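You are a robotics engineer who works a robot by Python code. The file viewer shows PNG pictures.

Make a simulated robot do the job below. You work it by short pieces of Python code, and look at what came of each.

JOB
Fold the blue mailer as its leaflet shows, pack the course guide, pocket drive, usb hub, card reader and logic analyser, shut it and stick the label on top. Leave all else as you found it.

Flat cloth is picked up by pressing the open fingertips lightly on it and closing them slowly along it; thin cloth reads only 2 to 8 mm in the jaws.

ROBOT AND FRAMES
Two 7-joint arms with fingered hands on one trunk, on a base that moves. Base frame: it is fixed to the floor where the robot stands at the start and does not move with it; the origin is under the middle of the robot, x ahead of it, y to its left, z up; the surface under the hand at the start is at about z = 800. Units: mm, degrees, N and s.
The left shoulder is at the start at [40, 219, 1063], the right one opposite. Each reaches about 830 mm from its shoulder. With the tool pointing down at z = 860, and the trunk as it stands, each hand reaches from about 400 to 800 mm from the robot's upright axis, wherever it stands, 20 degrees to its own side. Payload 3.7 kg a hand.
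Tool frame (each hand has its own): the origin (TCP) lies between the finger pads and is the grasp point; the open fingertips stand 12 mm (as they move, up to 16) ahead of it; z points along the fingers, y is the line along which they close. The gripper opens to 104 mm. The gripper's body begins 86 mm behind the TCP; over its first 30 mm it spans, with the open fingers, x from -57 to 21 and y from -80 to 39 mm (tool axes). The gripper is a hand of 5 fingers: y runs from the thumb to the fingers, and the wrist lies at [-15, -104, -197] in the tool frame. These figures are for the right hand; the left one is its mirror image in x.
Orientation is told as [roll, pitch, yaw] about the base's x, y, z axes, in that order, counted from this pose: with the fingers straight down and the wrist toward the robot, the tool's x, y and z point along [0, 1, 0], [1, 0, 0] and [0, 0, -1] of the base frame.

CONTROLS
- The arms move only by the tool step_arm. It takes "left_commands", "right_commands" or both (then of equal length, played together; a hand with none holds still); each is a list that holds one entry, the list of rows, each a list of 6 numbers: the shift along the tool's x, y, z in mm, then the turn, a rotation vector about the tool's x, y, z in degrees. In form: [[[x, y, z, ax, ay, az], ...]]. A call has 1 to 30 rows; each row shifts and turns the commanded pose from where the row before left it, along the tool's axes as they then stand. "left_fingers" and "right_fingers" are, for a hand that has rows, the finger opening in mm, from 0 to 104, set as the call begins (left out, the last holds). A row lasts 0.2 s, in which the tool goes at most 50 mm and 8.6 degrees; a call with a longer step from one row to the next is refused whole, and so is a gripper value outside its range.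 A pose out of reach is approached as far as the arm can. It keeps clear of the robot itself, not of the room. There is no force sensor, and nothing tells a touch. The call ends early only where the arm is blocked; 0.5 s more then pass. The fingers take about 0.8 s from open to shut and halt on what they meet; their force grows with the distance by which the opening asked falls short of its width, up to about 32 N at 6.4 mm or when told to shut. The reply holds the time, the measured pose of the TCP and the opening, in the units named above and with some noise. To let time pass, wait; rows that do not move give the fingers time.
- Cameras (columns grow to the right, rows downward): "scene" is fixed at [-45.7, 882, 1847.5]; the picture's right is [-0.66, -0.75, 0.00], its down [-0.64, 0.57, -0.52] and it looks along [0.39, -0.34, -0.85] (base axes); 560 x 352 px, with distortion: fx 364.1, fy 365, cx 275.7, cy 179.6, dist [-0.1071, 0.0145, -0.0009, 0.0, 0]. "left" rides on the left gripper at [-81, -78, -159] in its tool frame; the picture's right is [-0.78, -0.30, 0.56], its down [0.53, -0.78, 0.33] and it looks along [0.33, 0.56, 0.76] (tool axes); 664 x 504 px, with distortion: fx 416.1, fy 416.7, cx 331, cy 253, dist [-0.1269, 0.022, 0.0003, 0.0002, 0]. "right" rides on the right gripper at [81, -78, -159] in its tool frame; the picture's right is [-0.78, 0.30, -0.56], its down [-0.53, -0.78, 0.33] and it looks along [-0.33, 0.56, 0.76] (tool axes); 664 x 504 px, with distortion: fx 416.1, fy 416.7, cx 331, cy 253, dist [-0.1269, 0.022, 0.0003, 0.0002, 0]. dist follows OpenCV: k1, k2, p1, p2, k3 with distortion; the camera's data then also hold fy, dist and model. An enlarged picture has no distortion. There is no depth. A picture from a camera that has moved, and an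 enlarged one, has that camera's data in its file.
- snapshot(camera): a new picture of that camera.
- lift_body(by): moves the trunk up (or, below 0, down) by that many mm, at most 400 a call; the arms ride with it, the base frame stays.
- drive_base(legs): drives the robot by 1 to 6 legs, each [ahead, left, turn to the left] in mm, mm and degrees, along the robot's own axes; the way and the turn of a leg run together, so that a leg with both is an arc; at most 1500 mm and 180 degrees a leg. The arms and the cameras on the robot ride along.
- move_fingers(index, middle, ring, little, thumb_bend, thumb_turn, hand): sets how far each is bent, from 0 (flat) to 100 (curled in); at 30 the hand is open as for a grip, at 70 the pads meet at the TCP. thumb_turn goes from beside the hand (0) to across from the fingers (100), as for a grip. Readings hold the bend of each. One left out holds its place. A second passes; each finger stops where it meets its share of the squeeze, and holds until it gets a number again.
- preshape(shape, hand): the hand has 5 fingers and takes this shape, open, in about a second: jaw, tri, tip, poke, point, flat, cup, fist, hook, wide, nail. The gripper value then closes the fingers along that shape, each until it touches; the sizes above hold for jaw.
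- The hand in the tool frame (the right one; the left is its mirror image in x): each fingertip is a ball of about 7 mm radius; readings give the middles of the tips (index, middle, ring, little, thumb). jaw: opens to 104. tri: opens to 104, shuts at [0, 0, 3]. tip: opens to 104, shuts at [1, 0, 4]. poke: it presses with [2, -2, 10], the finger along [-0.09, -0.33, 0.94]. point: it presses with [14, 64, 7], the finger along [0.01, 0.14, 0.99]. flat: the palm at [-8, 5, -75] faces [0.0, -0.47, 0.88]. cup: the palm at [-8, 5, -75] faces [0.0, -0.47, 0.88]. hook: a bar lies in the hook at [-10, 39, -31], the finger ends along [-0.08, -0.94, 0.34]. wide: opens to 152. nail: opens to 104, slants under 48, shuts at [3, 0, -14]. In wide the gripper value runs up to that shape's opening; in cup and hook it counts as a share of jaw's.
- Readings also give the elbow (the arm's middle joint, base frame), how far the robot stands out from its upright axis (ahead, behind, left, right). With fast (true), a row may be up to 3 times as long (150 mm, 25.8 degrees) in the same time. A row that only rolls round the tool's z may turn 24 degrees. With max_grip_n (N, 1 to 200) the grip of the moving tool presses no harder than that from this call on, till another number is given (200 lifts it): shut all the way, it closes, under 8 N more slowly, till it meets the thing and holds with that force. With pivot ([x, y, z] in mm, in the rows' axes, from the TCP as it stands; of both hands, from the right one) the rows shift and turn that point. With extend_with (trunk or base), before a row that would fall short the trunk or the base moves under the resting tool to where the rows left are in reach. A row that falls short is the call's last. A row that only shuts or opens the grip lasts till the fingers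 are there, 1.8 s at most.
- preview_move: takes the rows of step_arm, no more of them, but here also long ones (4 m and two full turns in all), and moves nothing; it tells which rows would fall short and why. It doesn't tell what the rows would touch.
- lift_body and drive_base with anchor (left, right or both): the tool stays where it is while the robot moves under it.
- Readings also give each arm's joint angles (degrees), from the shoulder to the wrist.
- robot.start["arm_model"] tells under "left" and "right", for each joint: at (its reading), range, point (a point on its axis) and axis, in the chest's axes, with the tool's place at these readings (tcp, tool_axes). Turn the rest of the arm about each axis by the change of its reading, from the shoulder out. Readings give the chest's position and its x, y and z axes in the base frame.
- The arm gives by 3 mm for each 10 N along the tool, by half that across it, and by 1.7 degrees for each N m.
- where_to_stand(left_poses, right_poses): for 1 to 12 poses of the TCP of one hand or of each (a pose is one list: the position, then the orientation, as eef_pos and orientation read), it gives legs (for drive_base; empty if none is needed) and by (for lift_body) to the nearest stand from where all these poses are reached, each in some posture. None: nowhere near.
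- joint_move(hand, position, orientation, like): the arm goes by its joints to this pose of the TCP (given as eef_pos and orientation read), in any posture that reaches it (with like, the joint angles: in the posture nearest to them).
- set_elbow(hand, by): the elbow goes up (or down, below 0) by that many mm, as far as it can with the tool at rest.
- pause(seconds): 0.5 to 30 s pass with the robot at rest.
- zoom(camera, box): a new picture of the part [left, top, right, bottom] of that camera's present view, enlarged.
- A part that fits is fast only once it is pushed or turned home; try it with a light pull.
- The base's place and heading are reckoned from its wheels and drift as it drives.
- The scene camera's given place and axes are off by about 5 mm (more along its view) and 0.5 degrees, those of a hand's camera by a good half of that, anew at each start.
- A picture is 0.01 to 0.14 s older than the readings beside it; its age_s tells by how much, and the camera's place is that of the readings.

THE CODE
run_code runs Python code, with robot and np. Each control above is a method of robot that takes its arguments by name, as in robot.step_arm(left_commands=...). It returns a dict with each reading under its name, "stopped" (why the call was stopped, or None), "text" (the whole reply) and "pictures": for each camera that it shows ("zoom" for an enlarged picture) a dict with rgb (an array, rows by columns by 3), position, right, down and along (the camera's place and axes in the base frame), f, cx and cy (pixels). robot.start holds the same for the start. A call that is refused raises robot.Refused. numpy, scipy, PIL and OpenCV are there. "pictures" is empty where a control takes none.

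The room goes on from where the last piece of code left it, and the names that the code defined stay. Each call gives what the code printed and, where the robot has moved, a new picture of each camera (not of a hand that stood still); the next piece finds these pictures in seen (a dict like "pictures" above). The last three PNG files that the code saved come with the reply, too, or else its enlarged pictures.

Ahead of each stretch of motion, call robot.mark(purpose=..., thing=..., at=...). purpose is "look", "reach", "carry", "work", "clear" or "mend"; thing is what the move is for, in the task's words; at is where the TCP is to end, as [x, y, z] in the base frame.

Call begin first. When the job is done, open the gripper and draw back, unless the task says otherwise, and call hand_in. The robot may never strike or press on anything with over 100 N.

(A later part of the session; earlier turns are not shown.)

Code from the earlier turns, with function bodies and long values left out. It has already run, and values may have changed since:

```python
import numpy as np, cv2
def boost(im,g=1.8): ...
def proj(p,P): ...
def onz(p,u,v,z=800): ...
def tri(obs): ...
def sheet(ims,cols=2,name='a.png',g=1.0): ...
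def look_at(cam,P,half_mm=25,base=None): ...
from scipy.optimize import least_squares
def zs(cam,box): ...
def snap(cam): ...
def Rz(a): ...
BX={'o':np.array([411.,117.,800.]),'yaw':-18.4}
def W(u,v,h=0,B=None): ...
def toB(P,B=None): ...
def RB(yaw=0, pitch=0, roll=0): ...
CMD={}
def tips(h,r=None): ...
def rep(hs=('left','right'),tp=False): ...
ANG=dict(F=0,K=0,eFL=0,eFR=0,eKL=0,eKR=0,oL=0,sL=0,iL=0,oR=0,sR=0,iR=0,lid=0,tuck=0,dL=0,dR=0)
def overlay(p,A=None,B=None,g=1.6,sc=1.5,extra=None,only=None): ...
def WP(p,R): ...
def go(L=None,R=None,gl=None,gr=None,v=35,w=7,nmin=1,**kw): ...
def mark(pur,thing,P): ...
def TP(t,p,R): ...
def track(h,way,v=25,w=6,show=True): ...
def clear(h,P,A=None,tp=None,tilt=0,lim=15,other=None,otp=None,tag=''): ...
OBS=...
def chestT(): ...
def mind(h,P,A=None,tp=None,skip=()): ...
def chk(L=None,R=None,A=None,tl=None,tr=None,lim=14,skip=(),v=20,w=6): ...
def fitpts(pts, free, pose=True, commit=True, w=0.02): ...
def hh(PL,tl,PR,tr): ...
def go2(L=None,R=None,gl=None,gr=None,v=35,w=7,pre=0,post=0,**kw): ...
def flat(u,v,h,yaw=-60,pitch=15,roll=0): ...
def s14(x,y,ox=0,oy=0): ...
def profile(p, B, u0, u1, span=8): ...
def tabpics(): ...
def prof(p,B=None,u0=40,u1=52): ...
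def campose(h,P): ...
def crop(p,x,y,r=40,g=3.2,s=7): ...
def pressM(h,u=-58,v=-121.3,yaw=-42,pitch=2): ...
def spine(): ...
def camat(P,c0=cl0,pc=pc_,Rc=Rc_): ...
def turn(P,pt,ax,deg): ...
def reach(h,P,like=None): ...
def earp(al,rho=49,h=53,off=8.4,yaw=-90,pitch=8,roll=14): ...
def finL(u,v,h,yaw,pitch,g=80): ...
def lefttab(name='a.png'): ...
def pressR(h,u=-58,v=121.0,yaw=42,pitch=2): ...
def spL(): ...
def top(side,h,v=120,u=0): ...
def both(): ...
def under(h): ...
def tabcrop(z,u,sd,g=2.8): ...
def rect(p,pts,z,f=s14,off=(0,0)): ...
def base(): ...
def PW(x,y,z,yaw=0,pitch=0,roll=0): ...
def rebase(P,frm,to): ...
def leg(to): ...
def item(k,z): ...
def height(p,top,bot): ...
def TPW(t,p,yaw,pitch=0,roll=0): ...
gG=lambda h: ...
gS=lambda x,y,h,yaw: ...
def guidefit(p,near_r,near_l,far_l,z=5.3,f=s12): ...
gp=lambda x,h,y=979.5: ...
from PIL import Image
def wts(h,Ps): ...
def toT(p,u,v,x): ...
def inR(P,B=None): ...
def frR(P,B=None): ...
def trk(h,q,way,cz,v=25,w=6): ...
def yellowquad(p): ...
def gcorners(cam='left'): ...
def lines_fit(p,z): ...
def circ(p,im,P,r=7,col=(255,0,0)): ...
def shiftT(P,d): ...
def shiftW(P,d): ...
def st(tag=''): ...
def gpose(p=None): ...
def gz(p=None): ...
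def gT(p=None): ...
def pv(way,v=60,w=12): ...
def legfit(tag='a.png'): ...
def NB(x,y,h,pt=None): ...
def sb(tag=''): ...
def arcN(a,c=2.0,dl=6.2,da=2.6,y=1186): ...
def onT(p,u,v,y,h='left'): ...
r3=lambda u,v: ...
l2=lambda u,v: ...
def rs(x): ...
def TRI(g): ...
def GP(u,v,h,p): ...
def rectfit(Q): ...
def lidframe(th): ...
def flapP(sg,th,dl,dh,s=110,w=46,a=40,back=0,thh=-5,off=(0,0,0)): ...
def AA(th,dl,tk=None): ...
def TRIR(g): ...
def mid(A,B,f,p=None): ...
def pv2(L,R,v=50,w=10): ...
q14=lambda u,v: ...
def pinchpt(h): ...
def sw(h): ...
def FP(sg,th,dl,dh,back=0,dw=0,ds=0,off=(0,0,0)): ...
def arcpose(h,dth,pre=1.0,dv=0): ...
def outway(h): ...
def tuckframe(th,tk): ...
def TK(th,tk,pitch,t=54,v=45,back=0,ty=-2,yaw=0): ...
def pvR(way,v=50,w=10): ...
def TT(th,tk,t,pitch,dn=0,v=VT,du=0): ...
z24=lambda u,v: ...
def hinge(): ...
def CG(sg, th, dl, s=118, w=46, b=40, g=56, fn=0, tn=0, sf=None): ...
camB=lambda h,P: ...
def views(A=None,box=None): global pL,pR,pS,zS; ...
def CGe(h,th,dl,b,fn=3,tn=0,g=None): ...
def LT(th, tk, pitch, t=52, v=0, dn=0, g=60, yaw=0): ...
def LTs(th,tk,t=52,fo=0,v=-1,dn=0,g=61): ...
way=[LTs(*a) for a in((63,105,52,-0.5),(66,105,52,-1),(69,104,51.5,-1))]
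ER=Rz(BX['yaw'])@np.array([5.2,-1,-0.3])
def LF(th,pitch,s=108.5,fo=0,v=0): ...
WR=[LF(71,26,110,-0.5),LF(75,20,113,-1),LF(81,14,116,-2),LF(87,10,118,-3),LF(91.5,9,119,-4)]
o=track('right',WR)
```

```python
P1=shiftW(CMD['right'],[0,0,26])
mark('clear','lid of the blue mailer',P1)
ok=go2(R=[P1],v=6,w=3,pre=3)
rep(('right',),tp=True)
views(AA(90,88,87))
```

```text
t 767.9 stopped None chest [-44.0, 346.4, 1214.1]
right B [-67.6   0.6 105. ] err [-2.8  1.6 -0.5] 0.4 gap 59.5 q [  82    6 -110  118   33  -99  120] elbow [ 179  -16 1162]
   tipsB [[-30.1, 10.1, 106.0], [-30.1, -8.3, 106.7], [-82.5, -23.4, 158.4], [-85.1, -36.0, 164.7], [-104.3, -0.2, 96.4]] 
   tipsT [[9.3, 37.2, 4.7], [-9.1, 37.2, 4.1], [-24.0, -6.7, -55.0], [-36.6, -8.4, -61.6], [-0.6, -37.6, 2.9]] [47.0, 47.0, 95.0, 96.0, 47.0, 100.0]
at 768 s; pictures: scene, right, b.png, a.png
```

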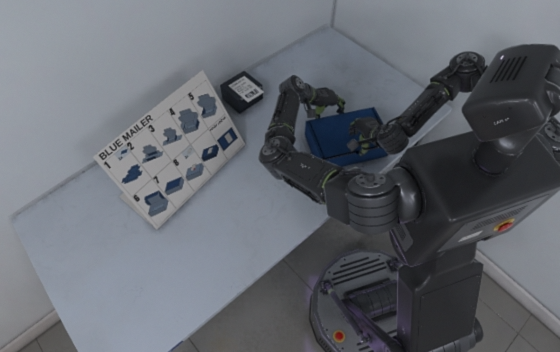

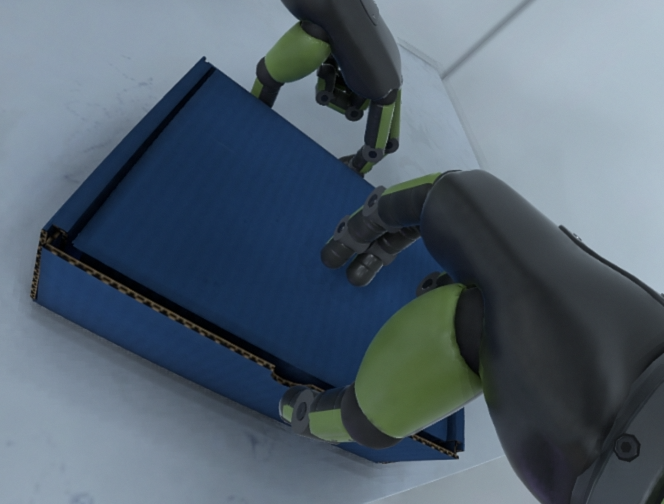

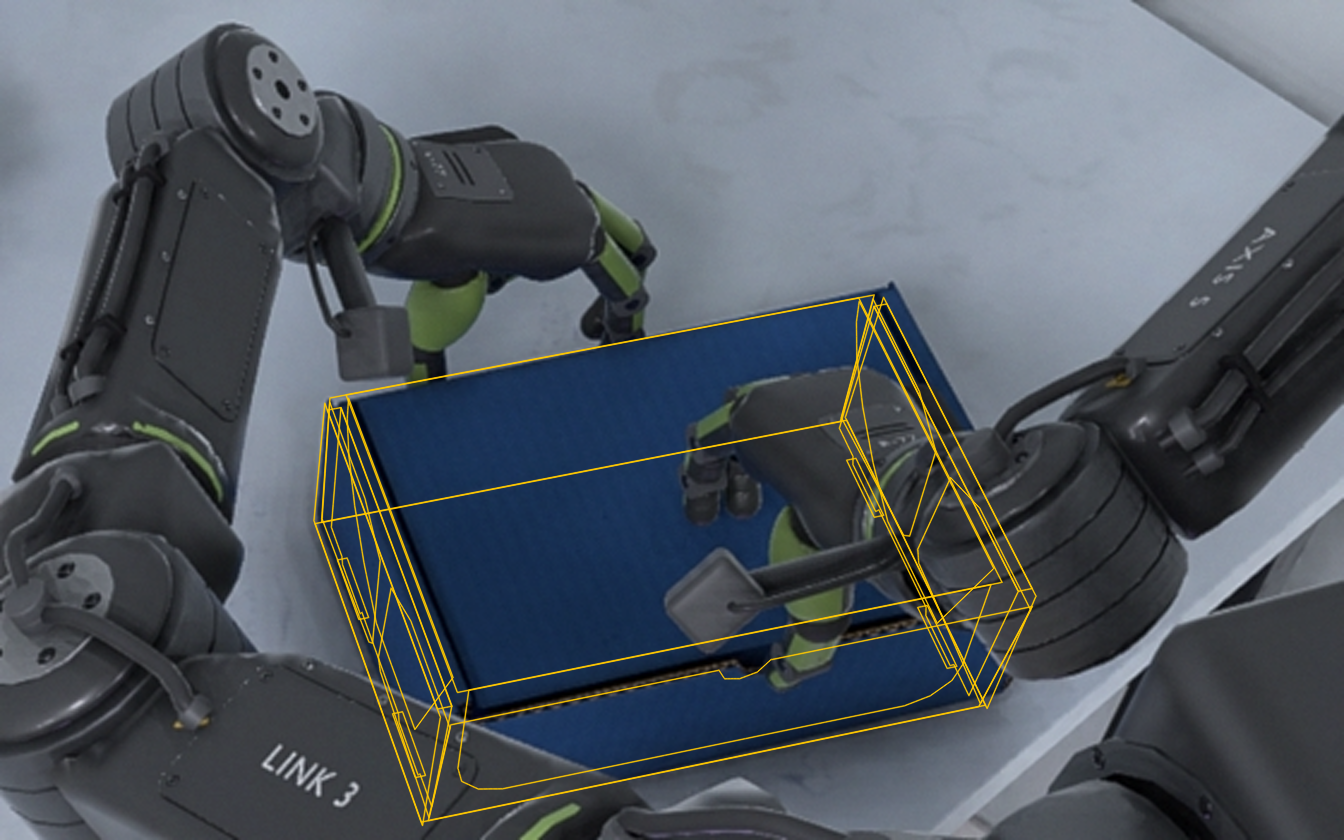

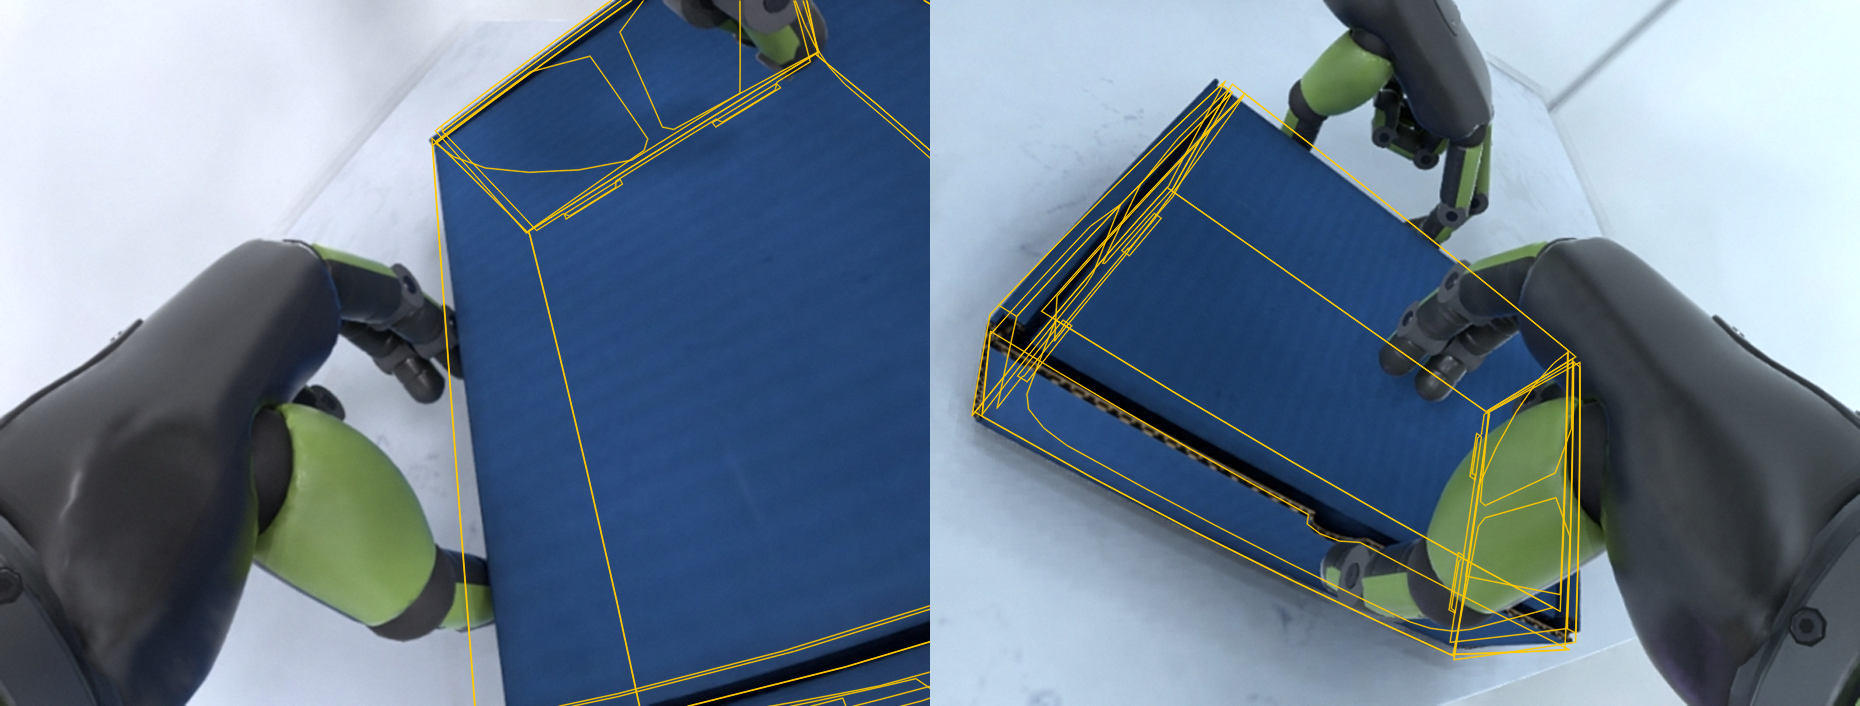

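```python
z1=zs('scene',[180,110,260,180]); z2=zs('scene',[205,60,285,120]); z3=zs('scene',[90,65,255,235])
sheet([cv2.resize(z['rgb'],None,fx=1.6,fy=1.6,interpolation=cv2.INTER_CUBIC) for z in (z1,z2)],2,'a.png')
Image.fromarray(cv2.resize(z3['rgb'],None,fx=2.6,fy=2.6,interpolation=cv2.INTER_CUBIC)).save('b.png')
print(OBS)
```

```text
{'leaflet': array([[ 624.,  442.,  800.],
       [ 553.,  862.,  800.],
       [ 711.,  886., 1061.],
       [ 782.,  466., 1061.]]), 'hub': array([[712., 386., 816.],
       [690., 403., 816.],
       [626., 320., 816.],
       [653., 302., 816.]]), 'dispTop': array([[757., 252., 868.],
       [757., 368., 868.],
       [860., 368., 868.],
       [860., 252., 868.]]), 'dispFront': array([[757., 252., 800.],
       [757., 368., 800.],
       [757., 368., 868.],
       [757., 252., 868.]]), 'dispRight': array([[757., 252., 800.],
       [860., 252., 800.],
       [860., 252., 868.],
       [757., 252., 868.]]), 'label': array([[720., 276., 871.],
       [720., 354., 871.],
       [836., 354., 871.],
       [836., 276., 871.]]), 'reader': array([[388., 436., 815.],
       [340., 444., 815.],
       [357., 510., 815.],
       [405., 497., 815.]]), 'wallR': array([[-900., -320.,    0.],
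       [ 950., -320.,    0.],
       [ 950., -320., 2000.],
       [-900., -320., 2000.]])}
at 768 s; pictures: a.png, b.png
```

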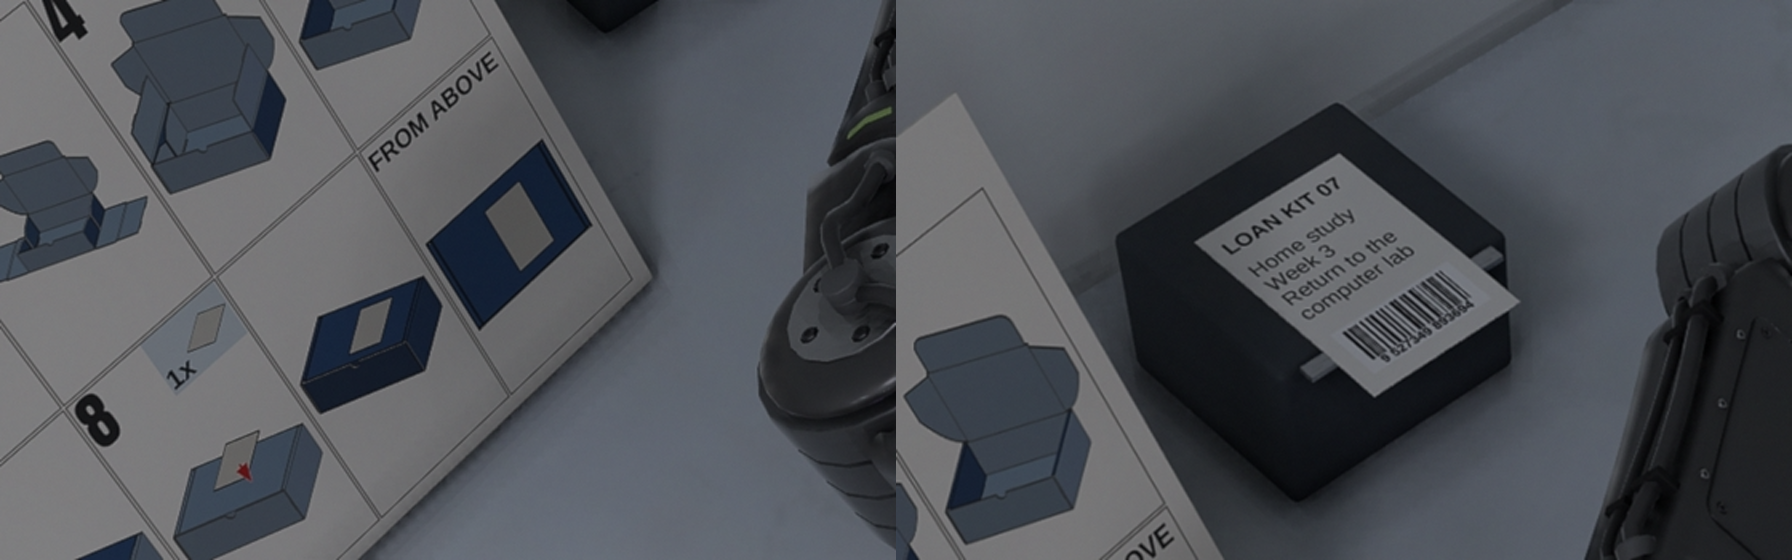

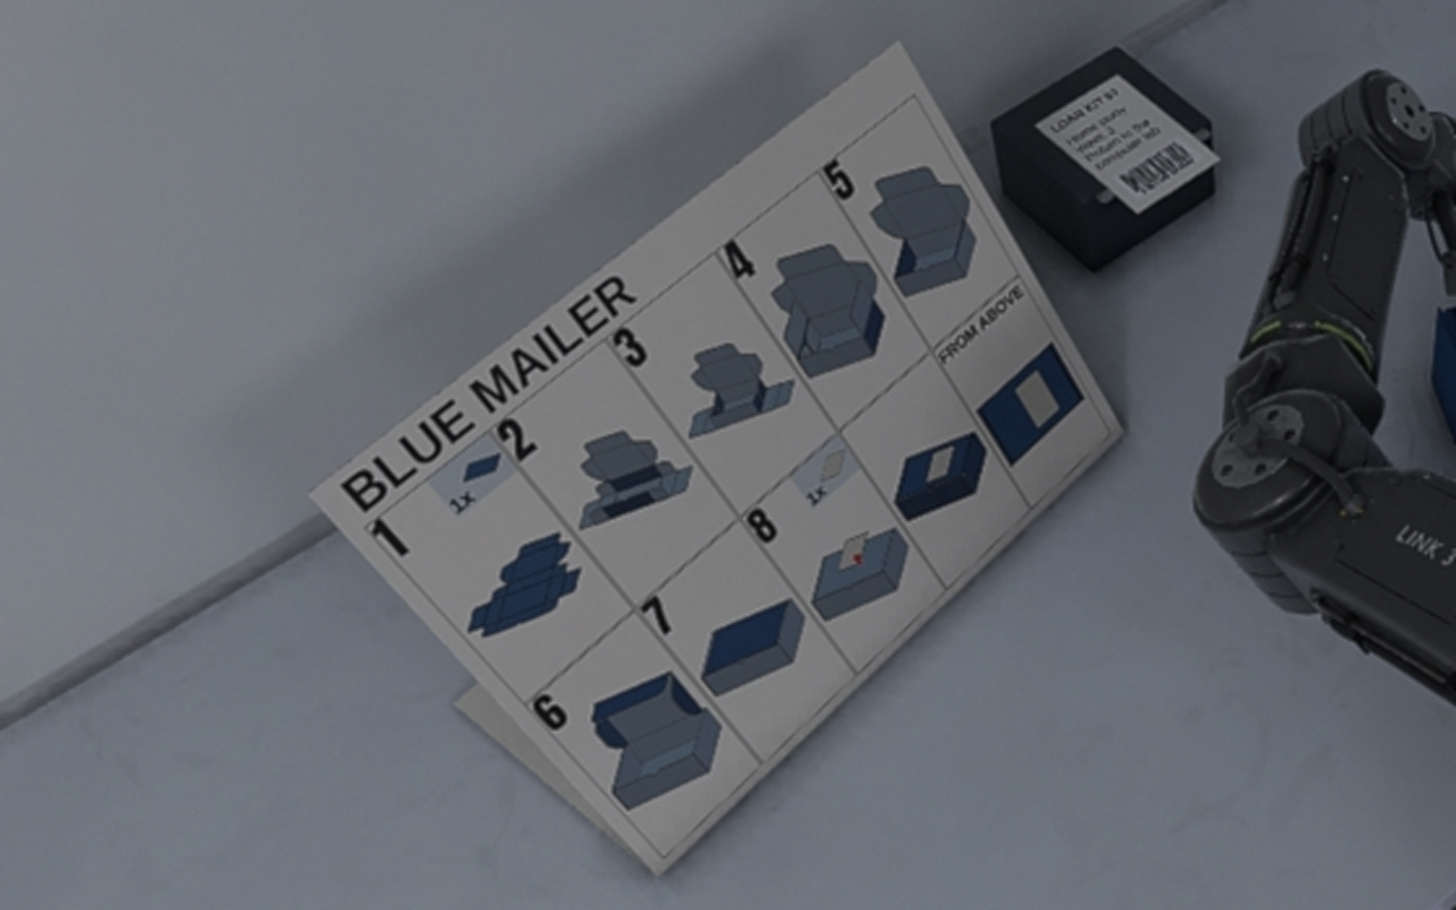

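```python
Hm=cv2.getPerspectiveTransform(np.float32([[428,243],[543,141],[589,226],[480,329]]),np.float32([[83.5,127],[83.5,-127],[-83.5,-127],[-83.5,127]]))
lab=cv2.perspectiveTransform(np.float32([[[486,212],[519,182],[553,243],[521,271]]]),Hm)[0]; print(lab.round(1),lab.mean(0).round(1))
s16=lambda u,v:((u-896+.5)/1.6-.5,(v+.5)/1.6-.5)
for nm,uv in(('farL',(1194,243)),('farR',(1338,154)),('nearR',(1521,301)),('nearL',(1374,397))): print(nm,onz(z2,*s16(*uv),z=871).round(1))
for k in ('hub','reader'): OBS.pop(k,None)
ANG.update(AA(92,88,85)); ANG['K']=88; ANG['lid']=94
for yaw in (-10,-18,-25):
  for p in (55,60):
    P=TPW((0,0,3.5),(733,315,871),yaw,p); print(yaw,p,reach('left',P),{k:(round(d),n) for k,(d,n) in mind('left',P,None,TRI(30)).items() if d<45})
```

```text
[[ 57.8  19.3]
 [ 58.4 -55.2]
 [-61.1 -55.1]
 [-58.5  17.8]] [ -0.9 -18.3]
farL [842.1 345.9 871. ]
farR [843.  268.6 871. ]
nearR [726.2 267.1 871. ]
nearL [725.4 345.3 871. ]
-10 55 ([29, 2, 3, 56, 56, 13, -55], np.float64(0.0), 559) {'K': (-2, 'cam'), 'eKL': (-1, 'cam'), 'lid': (3, 'cam'), 'dL': (4, 'cam'), 'oL': (-5, 'cam'), 'iL': (1, 'cam'), 'table': (43, 'thumb'), 'dispTop': (16, 'middletip'), 'dispFront': (16, 'middletip'), 'label': (10, 'thumbtip')}
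-10 60 ([32, 14, -25, 51, 77, 31, -50], np.float64(0.0), 568) {'K': (-11, 'cam'), 'eKL': (-11, 'cam'), 'lid': (-4, 'cam'), 'dL': (-3, 'cam'), 'oL': (-14, 'cam'), 'iL': (-7, 'cam'), 'table': (27, 'wrist'), 'dispTop': (18, 'middletip'), 'dispFront': (18, 'middletip'), 'label': (11, 'thumbtip')}
-18 55 ([31, 18, -22, 56, 78, 17, -51], np.float64(0.0), 558) {'K': (18, 'cam'), 'eKL': (18, 'cam'), 'lid': (23, 'cam'), 'dL': (24, 'cam'), 'oL': (13, 'cam'), 'iL': (19, 'cam'), 'table': (43, 'thumb'), 'dispTop': (16, 'middletip'), 'dispFront': (16, 'middletip'), 'label': (10, 'thumbtip')}
-18 60 ([33, 20, -29, 51, 68, 26, -35], np.float64(0.0), 568) {'K': (14, 'cam'), 'eKL': (12, 'cam'), 'lid': (19, 'cam'), 'dL': (19, 'cam'), 'oL': (9, 'cam'), 'iL': (15, 'cam'), 'table': (27, 'wrist'), 'dispTop': (17, 'middletip'), 'dispFront': (17, 'middletip'), 'label': (11, 'thumbtip')}
-25 55 ([33, -2, 27, 54, 97, -23, -114], np.float64(0.0), 563) {'K': (39, 'cam'), 'eKL': (38, 'cam'), 'lid': (44, 'cam'), 'dL': (45, 'cam'), 'oL': (34, 'cam'), 'iL': (40, 'cam'), 'table': (43, 'thumb'), 'dispTop': (15, 'middletip'), 'dispFront': (15, 'middletip'), 'label': (10, 'thumbtip')}
-25 60 ([37, -6, 42, 49, 98, -34, -128], np.float64(0.0), 572) {'K': (37, 'cam'), 'eKL': (34, 'cam'), 'lid': (41, 'cam'), 'dL': (42, 'cam'), 'oL': (31, 'cam'), 'iL': (37, 'cam'), 'table': (27, 'wrist'), 'dispTop': (17, 'middletip'), 'dispFront': (17, 'middletip'), 'label': (11, 'thumbtip')}
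at 768 s; pictures: none, as the robot has not moved
```

```python
PG=TPW((0,0,3.5),(688,336,915),-25,50)
L0=CMD['left']
WL=[(W(122,40,82),L0[1]),mid(L0,PG,0.25,(150,95,135)),mid(L0,PG,0.7,(178,195,148)),PG]
print(toB(PG[0]).round())
R0_=CMD['right']; RW=WP((22,-120,135),RB(62,16))
WR=[mid(R0_,RW,0.12,(-35,-8,128)),mid(R0_,RW,0.55,(8,-60,138)),RW]
chk(WL,WR,None,TRI(32),TRIR(8),lim=35)
print(pv2(WL,WR))
```

```text
[195. 276. 116.]
rows 18 {('left', 'K'): (13, 'thumb', 0), ('left', 'lid'): (13, 'thumb', 0), ('right', 'F'): (28, 'thumbtip', 0), ('right', 'lid'): (25, 'thumbtip', 0), ('right', 'tuck'): (27, 'thumbtip', 0)}
left max err 0.0 end q [19, 15, -1, 81, 23, -13, -8] elbow [224.0, 553.0, 932.0] min y elbow/wrist 501 293 min z elbow 932
    q4 52.0 87.0 q6 -68.0 -13.0
right max err 0.0 end q [66, 53, -82, 111, 74, -31, -2] elbow [-29.0, -170.0, 1133.0] min y elbow/wrist -170 -28 min z elbow 1114
    q4 111.0 122.0 q6 -95.0 -31.0
every row is in reach
at 768 s; pictures: scene
```

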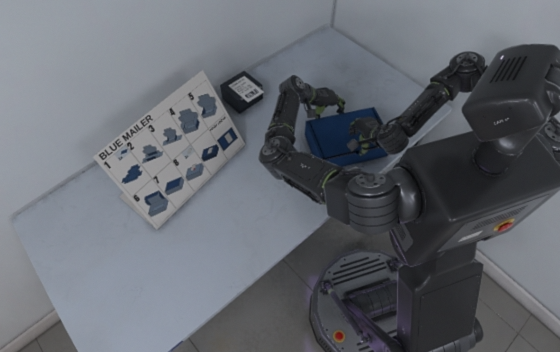

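```python
mark('reach','label',PG)
ok=go(WL,WR,gl=32,gr=8,v=26,w=7)
rep(tp=True)
pS=snap('scene'); pL=snap('left'); pR=snap('right')
c=np.array([760,315,868.])
zl=look_at('left',c,60,pL); zr=look_at('right',c,60,pR)
Q=OBS['label']
def dots(p,X,sc=1.4,g=1.0):
    im=cv2.resize(boost(p['rgb'],g),None,fx=sc,fy=sc,interpolation=cv2.INTER_CUBIC)
    for a in (proj(p,X)+.5)*sc-.5:
        if np.abs(a).max()<4000: cv2.circle(im,tuple(a.astype(int).tolist()),3,(255,0,0),-1)
    return im
sheet([dots(z,Q) for z in (zl,zr) if z is not None],2,'a.png')
```

```text
t 772.0 stopped None chest [-44.0, 346.8, 1214.7]
left B [194.9 275.8 115. ] err [-0.6 -0.1 -0.5] 0.1 gap 31.9 q [ 19  18  -5  82  13 -12   6] elbow [224 569 936]
   tipsB [[213.1, 267.9, 130.7], [211.7, 285.8, 129.8], [146.4, 298.6, 144.2], [140.8, 308.3, 149.2], [182.2, 275.4, 94.0]] 
   tipsT [[-8.9, 23.4, 3.5], [9.1, 22.5, 3.7], [25.5, -7.9, -54.9], [35.4, -7.3, -62.0], [0.4, -24.2, 3.8]] [57.0, 58.0, 95.0, 96.0, 58.0, 100.0]
right B [  18.6 -118.3  134.2] err [-3.4  1.7 -0.8] 0.2 gap 8.0 q [ 107   44 -135  112   25   -4   67] elbow [  21 -155 1270]
   tipsB [[16.6, -104.0, 133.3], [32.0, -112.7, 133.3], [30.3, -149.2, 185.8], [40.2, -157.1, 192.0], [13.3, -128.2, 127.8]] 
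   tipsT [[8.4, 11.0, 4.0], [-9.2, 10.6, 3.9], [-25.0, -6.9, -55.5], [-37.5, -7.4, -62.1], [0.0, -12.5, 3.1]] [67.0, 67.0, 95.0, 96.0, 67.0, 100.0]
at 772 s; pictures: scene, right, left, a.png
```

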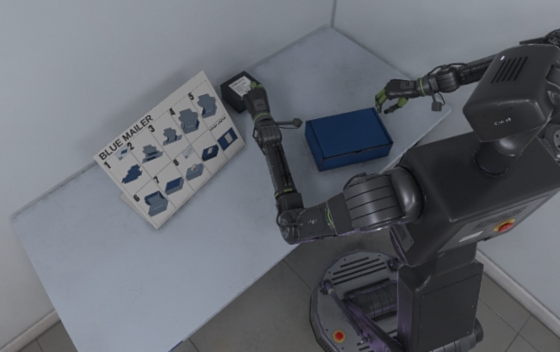

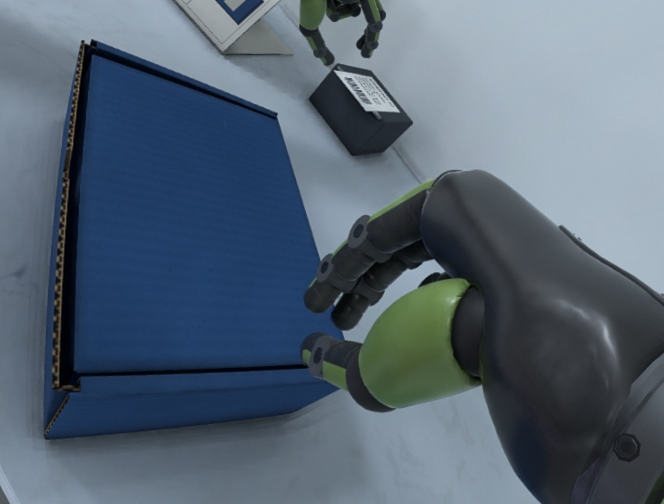

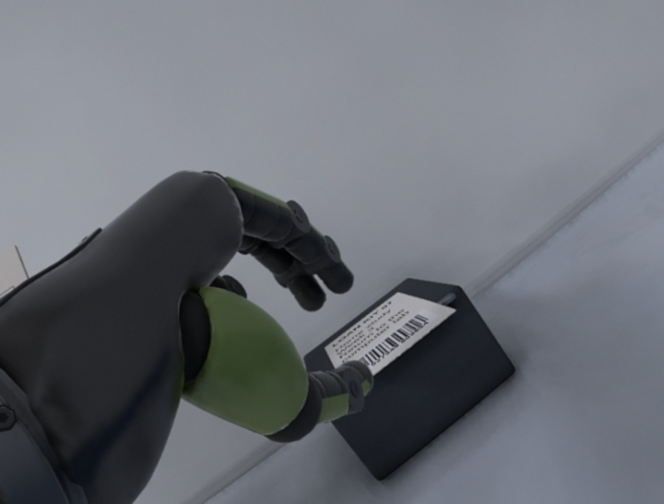

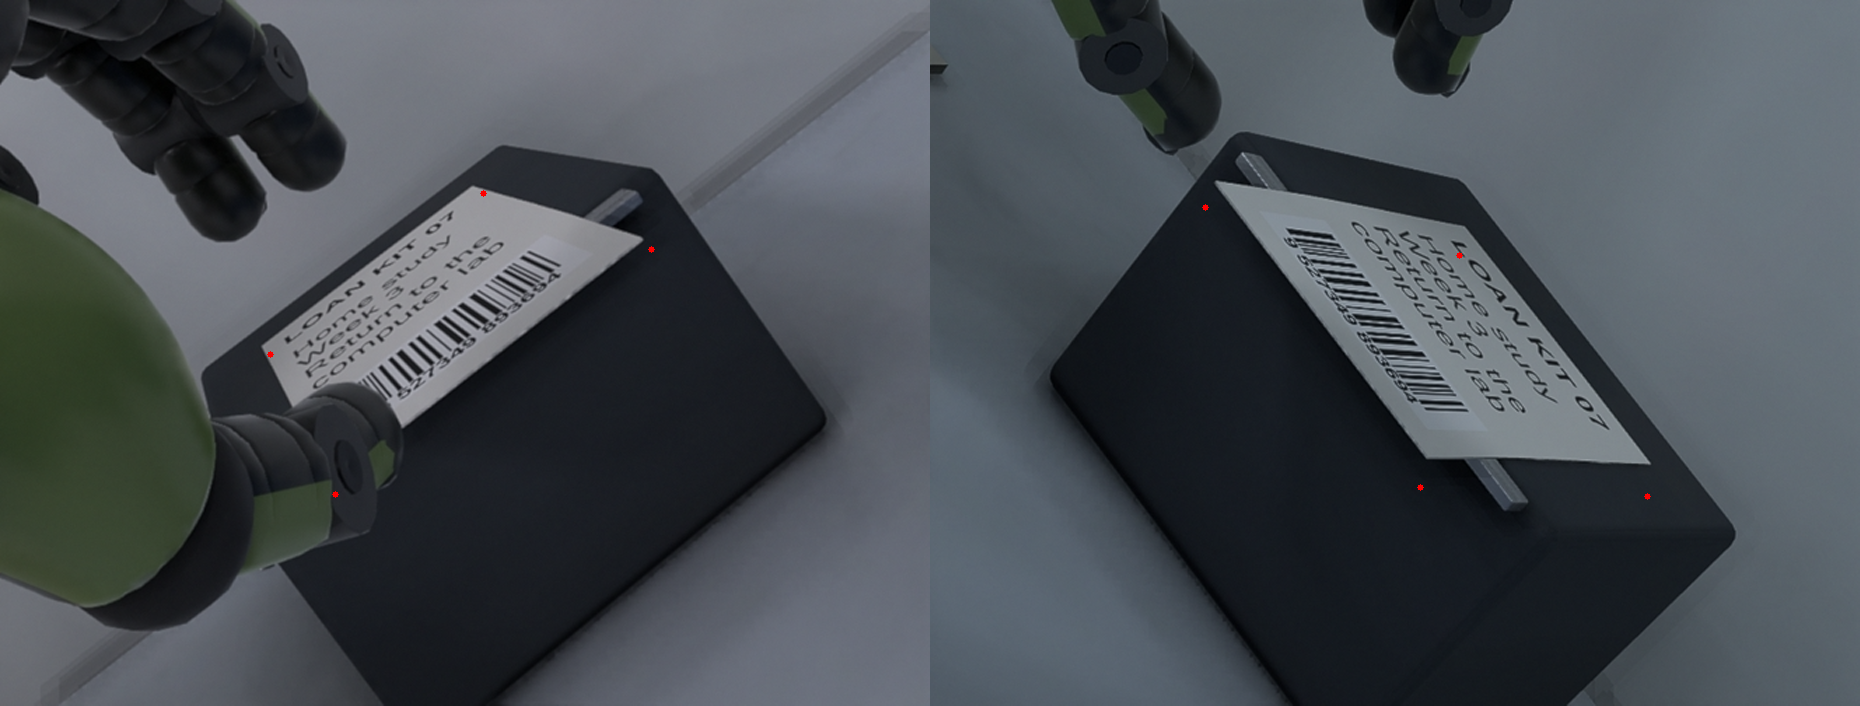

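```python
oL={'nearR':(643,239),'farR':(472,186),'farL':(262,346)}; oR={'nearL':(1216,182),'nearR':(1427,458),'farR':(1649,463),'farL':(1463,225)}
for k in oL:
    X,e=tri([(zl,*q14(*oL[k])),(zr,*q14(*oR[k]))]); print(k,X.round(1),np.round(e,1))
LC={'nearR':(-58,-39),'farR':(58,-39),'farL':(58,39),'nearL':(-58,39)}
def labfit(obs,x0,z=None):
    def rs(x):
        r=[]
        for p,k,uv in obs:
            X=np.array([x[0],x[1],x[2] if z is None else z])+Rz(x[3])@np.array([*LC[k],0.]); r+=list((proj(p,X)[0]-uv)*np.linalg.norm(X-p['position'])/p['f'])
        return r
    s=least_squares(rs,x0); return s.x.round(1),np.abs(s.fun).max().round(1)
OL=[(zl,k,q14(*v)) for k,v in oL.items()]; OR=[(zr,k,q14(*v)) for k,v in oR.items()]
print('left',labfit(OL,[780,315,871,0]),'right',labfit(OR,[780,315,871,0]),'both',labfit(OL+OR,[780,315,871,0]))
for nm,uv in(('dispFR',(827,422)),): print(nm,onz(zl,*q14(*uv),z=801.7).round(1))
print('disp FL bottom (left cam)',onz(pL,380,481,z=801.7).round(1),'right cam',onz(zr,*q14(1050,375),z=801.7).round(1))
pts=[(pR,'oR',0,(45,438)),(pR,'F',1,(55,386)),(pR,'F',7,(83,41)),(pR,'oL',2,(279,113)),(pR,'oL',1,(92,40)),(pR,'oR',1,(76,391)),(pR,'lid',1,(75,371)),(pR,'lid',2,(90,55))]
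fitpts(pts,['lid','F'])
Image.fromarray(overlay(pR,g=1.5,sc=1.6,only=['lid','F','oL','oR','K'])).save('b.png')
```

```text
nearR [715.3 277.6 876.6] [1.1 1.1]
farR [828.3 279.1 877.7] [0.9 0.9]
farL [826.2 354.1 878. ] [1.2 1.2]
left (array([7.786e+02, 3.155e+02, 8.741e+02, 4.000e-01]), np.float64(0.8)) right (array([788.4, 323.2, 872.7,   0.9]), np.float64(0.7)) both (array([7.737e+02, 3.167e+02, 8.768e+02, 5.000e-01]), np.float64(2.4))
dispFR [751.8 257.  801.7]
disp FL bottom (left cam) [750.  373.3 801.7] right cam [755.9 378.2 801.7]
res mm [1.2 0.7 0.8 1.5 1.3 2.6 7.2 8.6] [384.3 186.9 -26.3] {'lid': 93.2, 'F': 84.9}
at 772 s; pictures: b.png
```

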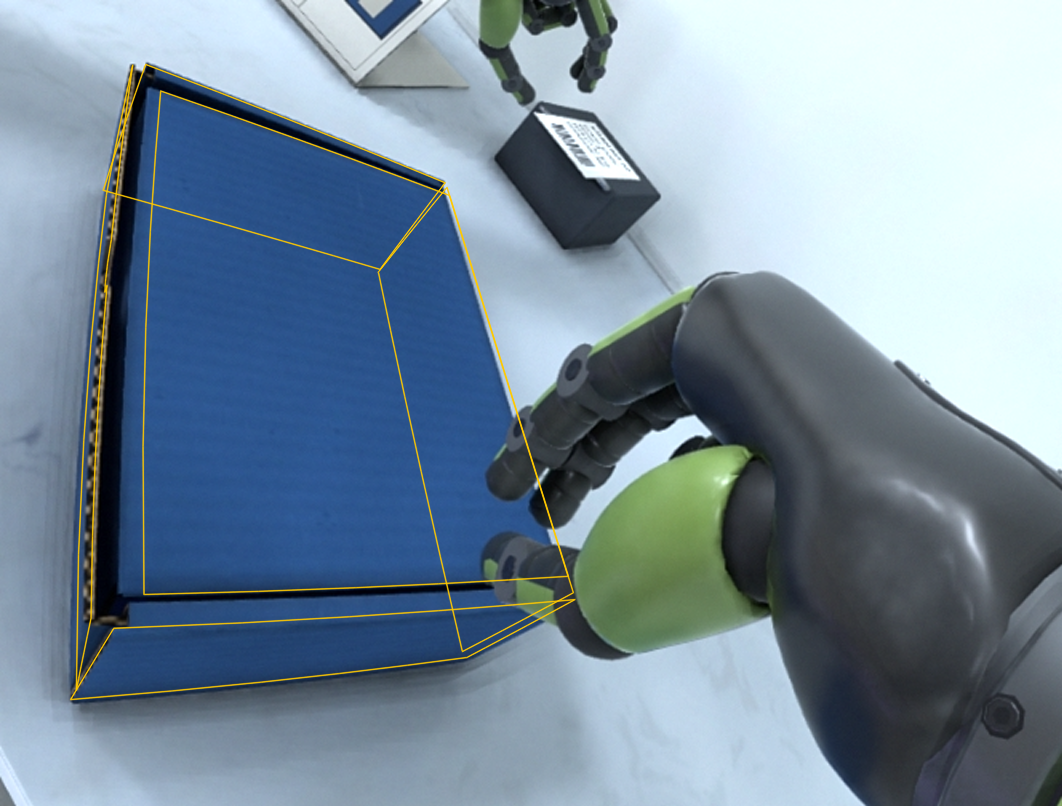

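```python
OBS['label']=np.array([[719,276.5,875],[719,354.5,875],[835,354.5,875],[835,276.5,875.]])
OBS['dispFront']=np.array([[750,257,800],[750,374,800],[750,374,872],[750,257,872.]]); OBS['dispTop']=np.array([[750,257,872],[750,374,872],[860,374,872],[860,257,872.]])
GP=TPW((0,0,3.5),(733,315.5,875),-25,57)
WL=[TPW((0,0,3.5),(696,333,888),-25,54),TPW((0,0,3.5),(712,325.3,876.5),-25,57),GP]
chk(WL,None,None,TRI(32),None,lim=35); print(pv(WL,v=12,w=4))
mark('reach','label',GP)
ok=go(WL,None,v=11,w=4)
rep(('left',),tp=True)
pL=snap('left'); pR=snap('right')
c=np.array([740,315,872.])
zl=look_at('left',c,45,pL); zr=look_at('right',c,50,pR)
sheet([dots(z,OBS['label']) for z in (zl,zr) if z is not None],2,'a.png')
```

```text
rows 4 {('left', 'label'): (12, 'thumbtip', 3), ('left', 'oL'): (31, 'cam', 3), ('left', 'dispTop'): (15, 'middletip', 3), ('left', 'dispFront'): (15, 'middletip', 3), ('left', 'eKL'): (35, 'cam', 3)}
left max err 0.0 end q [30, 16, -11, 53, 13, 13, 6] elbow [270.0, 533.0, 960.0] min y elbow/wrist 533 424 min z elbow 937
    q4 53.0 73.0 q6 -2.0 13.0
every row is in reach
t 773.9 stopped None chest [-43.5, 346.4, 1214.7]
left B [252.6 269.   73.2] err [-0.1 -0.8 -2. ] 0.3 gap 31.9 q [ 29  15 -10  54  12  12   6] elbow [267 532 953]
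   tipsB [[268.5, 260.5, 90.9], [267.7, 278.5, 90.0], [201.5, 293.1, 96.5], [195.6, 302.8, 100.8], [242.6, 269.1, 50.8]] 
   tipsT [[-8.9, 23.4, 3.5], [9.1, 22.5, 3.7], [25.5, -7.9, -54.9], [35.4, -7.3, -62.0], [0.4, -24.2, 3.8]] [57.0, 58.0, 95.0, 96.0, 58.0, 100.0]
at 774 s; pictures: scene, left, a.png
```

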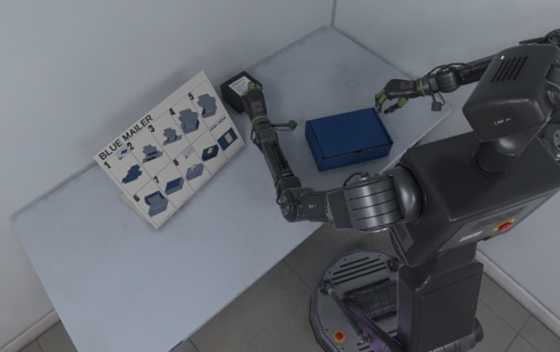

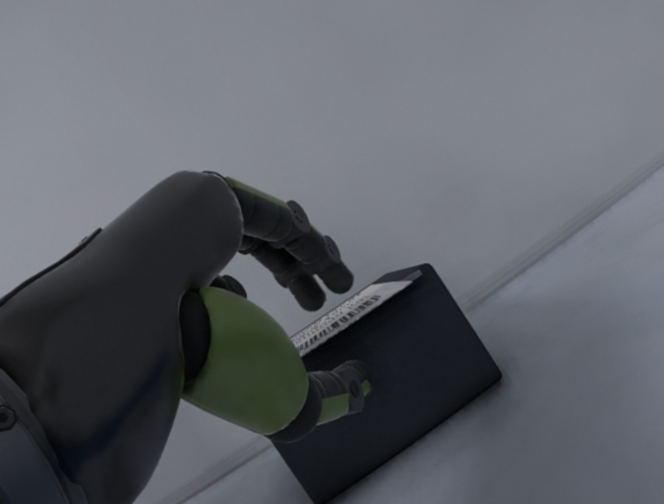

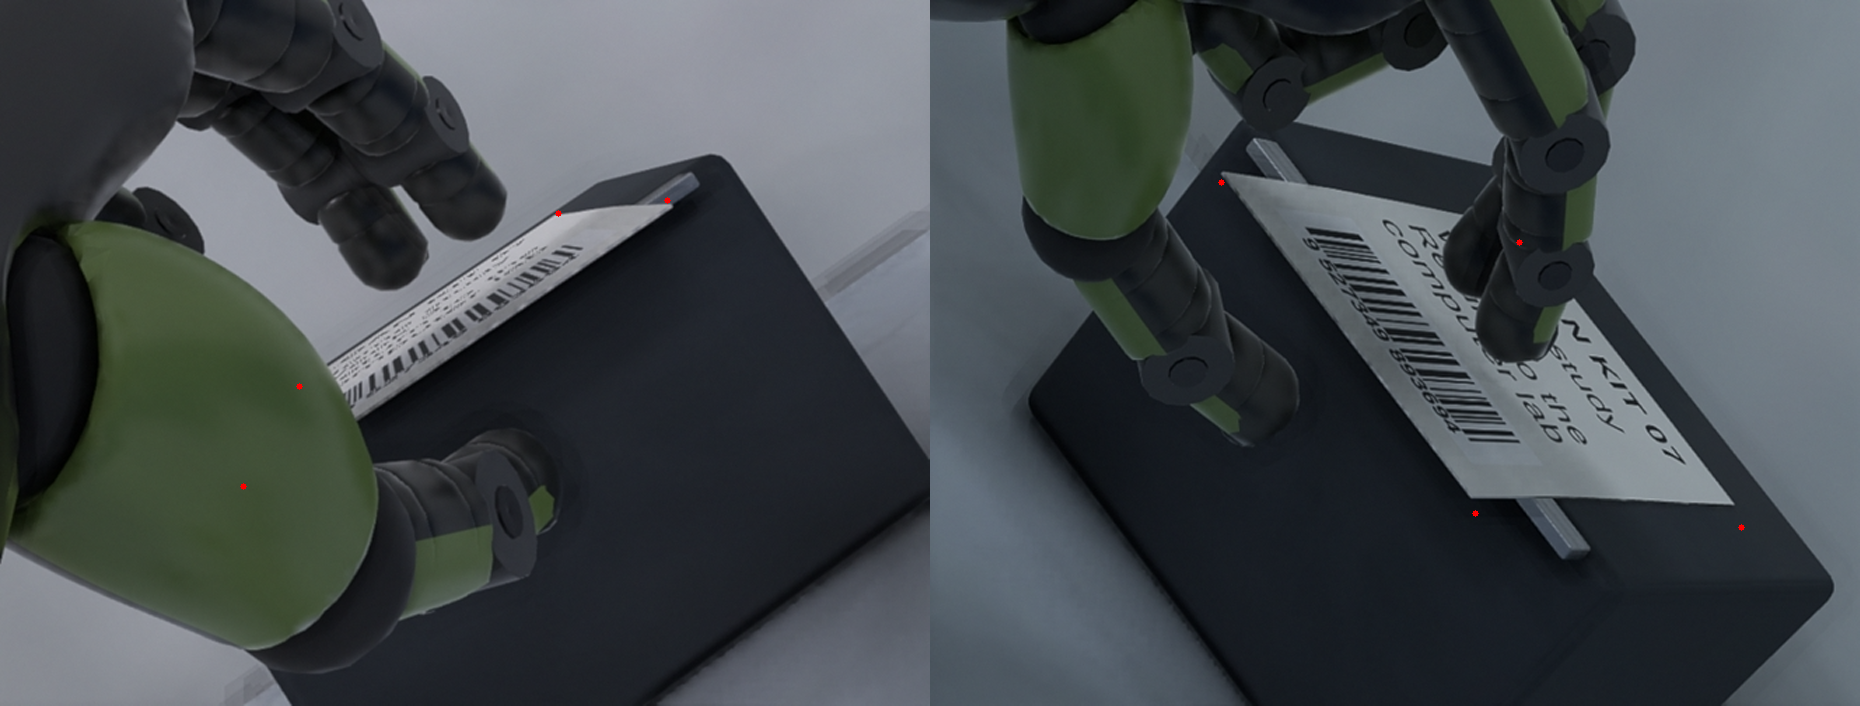

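```python
T=tips('left'); print(T.round(1))
print('proj tips right',((proj(zr,T[[0,1,4]])+.5)*1.4-.5+[930,0]).round(),'left',((proj(zl,T[[0,1,4]])+.5)*1.4-.5).round())
for nm,a,b in(('index',(465,197),(1517,322)),('thumb',(512,478),(1256,398))):
    print(nm,tri([(zl,*q14(*a)),(zr,*q14(*b))]))
print('nearR',tri([(zl,*q14(672,206)),(zr,*q14(1471,497))]))
print('farR',tri([(zl,*q14(559,211)),(zr,*q14(1735,504))]))
```

```text
[[740.4 301.5 892.6]
 [747.7 318.  891.7]
 [694.8 360.3 898.2]
 [693.8 371.7 902.5]
 [721.  320.6 852.5]]
proj tips right [[1516.  339.]
 [1478.  277.]
 [1258.  420.]] left [[463. 198.]
 [386. 255.]
 [512. 482.]]
index (array([738.82720142, 301.99700842, 893.9059551 ]), [np.float64(1.5088799843787972), np.float64(1.5088799843788812)])
thumb (array([715.50954048, 320.6693521 , 855.60069681]), [np.float64(1.4805815859423164), np.float64(1.4805815859425793)])
nearR (array([716.26471009, 277.64533216, 875.7018737 ]), [np.float64(1.618328628469422), np.float64(1.6183286284694294)])
farR (array([827.39879076, 277.8343898 , 877.49883494]), [np.float64(1.8097642910910767), np.float64(1.8097642910910268)])
at 774 s; pictures: none, as the robot has not moved
```

```python
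GP2=shiftW(GP,[3.2,0,1.2])
ok=go2(L=[GP2],gl=0,v=11,w=4,post=4,max_grip_n=12)
rep(('left',),tp=True)
pL=snap('left'); pR=snap('right')
c=np.array([750,315,872.])
zl=look_at('left',c,45,pL); zr=look_at('right',c,55,pR)
sheet([dots(z,OBS['label']) for z in (zl,zr) if z is not None],2,'a.png')
```

```text
t 775.4 stopped None chest [-44.2, 345.6, 1213.3]
left B [254.5 271.   75.5] err [-1.1 -0.1 -0.9] 0.3 gap 0.5 q [ 30  15 -10  53  12  12   6] elbow [270 534 958]
   tipsB [[262.4, 262.9, 78.4], [263.6, 279.1, 79.5], [203.4, 295.3, 98.6], [197.5, 305.1, 102.9], [251.2, 270.9, 63.7]] 
   tipsT [[-8.3, 6.6, 5.0], [7.8, 8.4, 5.7], [25.5, -7.9, -54.9], [35.4, -7.3, -62.0], [0.0, -11.7, 3.6]] [69.0, 68.0, 95.0, 96.0, 68.0, 100.0]
at 775 s; pictures: scene, left, a.png
```

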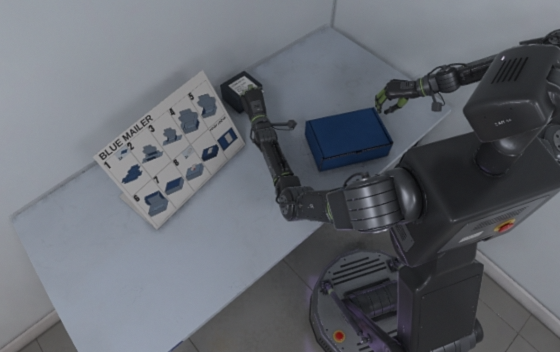

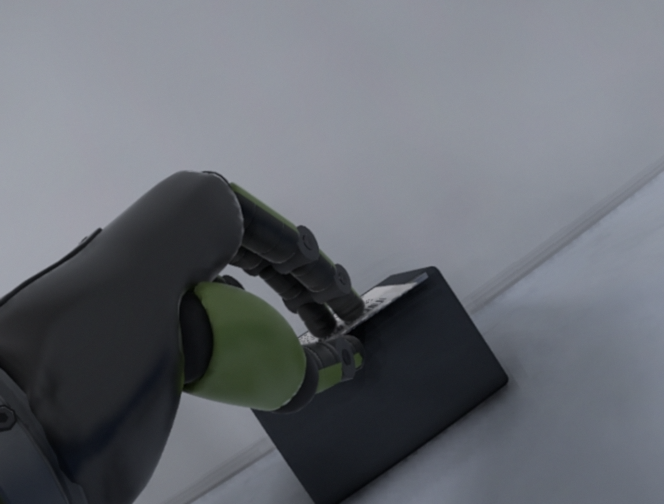

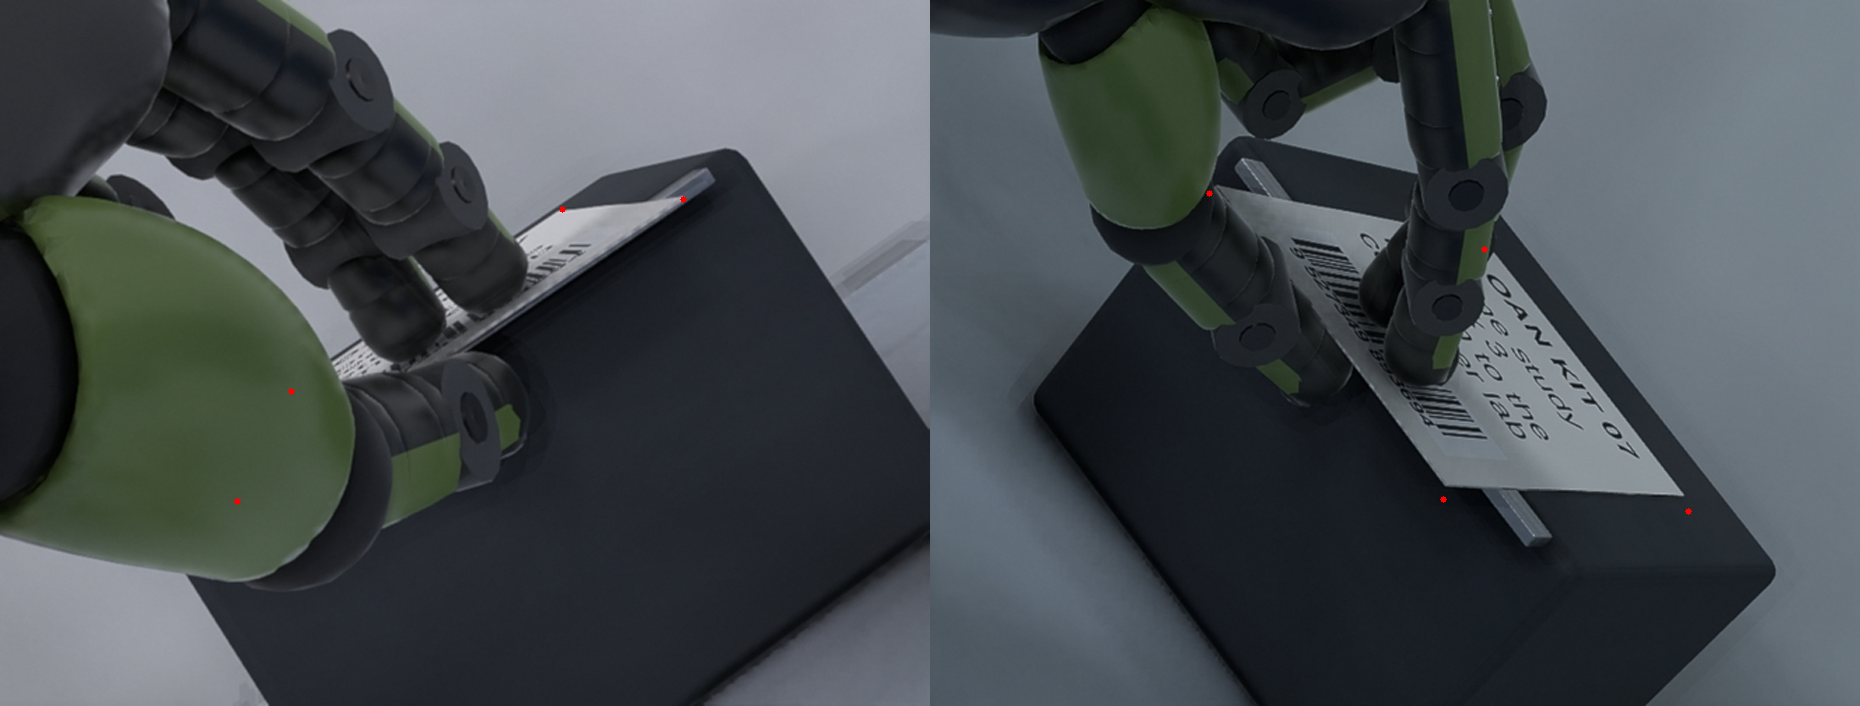

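```python
U1=shiftW(GP2,[-4,0,14]); U2=TPW((0,0,3.5),(724,316,915),-25,60)
mark('carry','label',U2)
ok=go(L=[U1,U2],v=7,w=3)
rep(('left',),tp=True)
pL=snap('left'); pR=snap('right')
c=np.array([760,315,890.])
zl=look_at('left',c,60,pL); zr=look_at('right',c,70,pR)
sheet([dots(z,OBS['label']) for z in (zl,zr) if z is not None],2,'a.png')
```

```text
t 777.2 stopped None chest [-43.5, 346.9, 1213.3]
left B [242.9 266.5 112.5] err [-1.4  0.3 -2.5] 0.2 gap 0.5 q [26 15 -7 64 12  8  5] elbow [249 541 946]
   tipsB [[248.0, 258.5, 114.2], [247.2, 276.6, 115.1], [182.8, 290.4, 142.3], [176.7, 302.0, 142.6], [241.1, 267.3, 106.2]] 
   tipsT [[-8.2, 3.9, 3.4], [10.0, 4.6, 2.7], [25.4, -4.0, -66.4], [37.2, -6.6, -71.5], [0.8, -6.3, 1.7]] [71.0, 71.0, 100.0, 100.0, 68.0, 100.0]
at 777 s; pictures: scene, left, a.png
```

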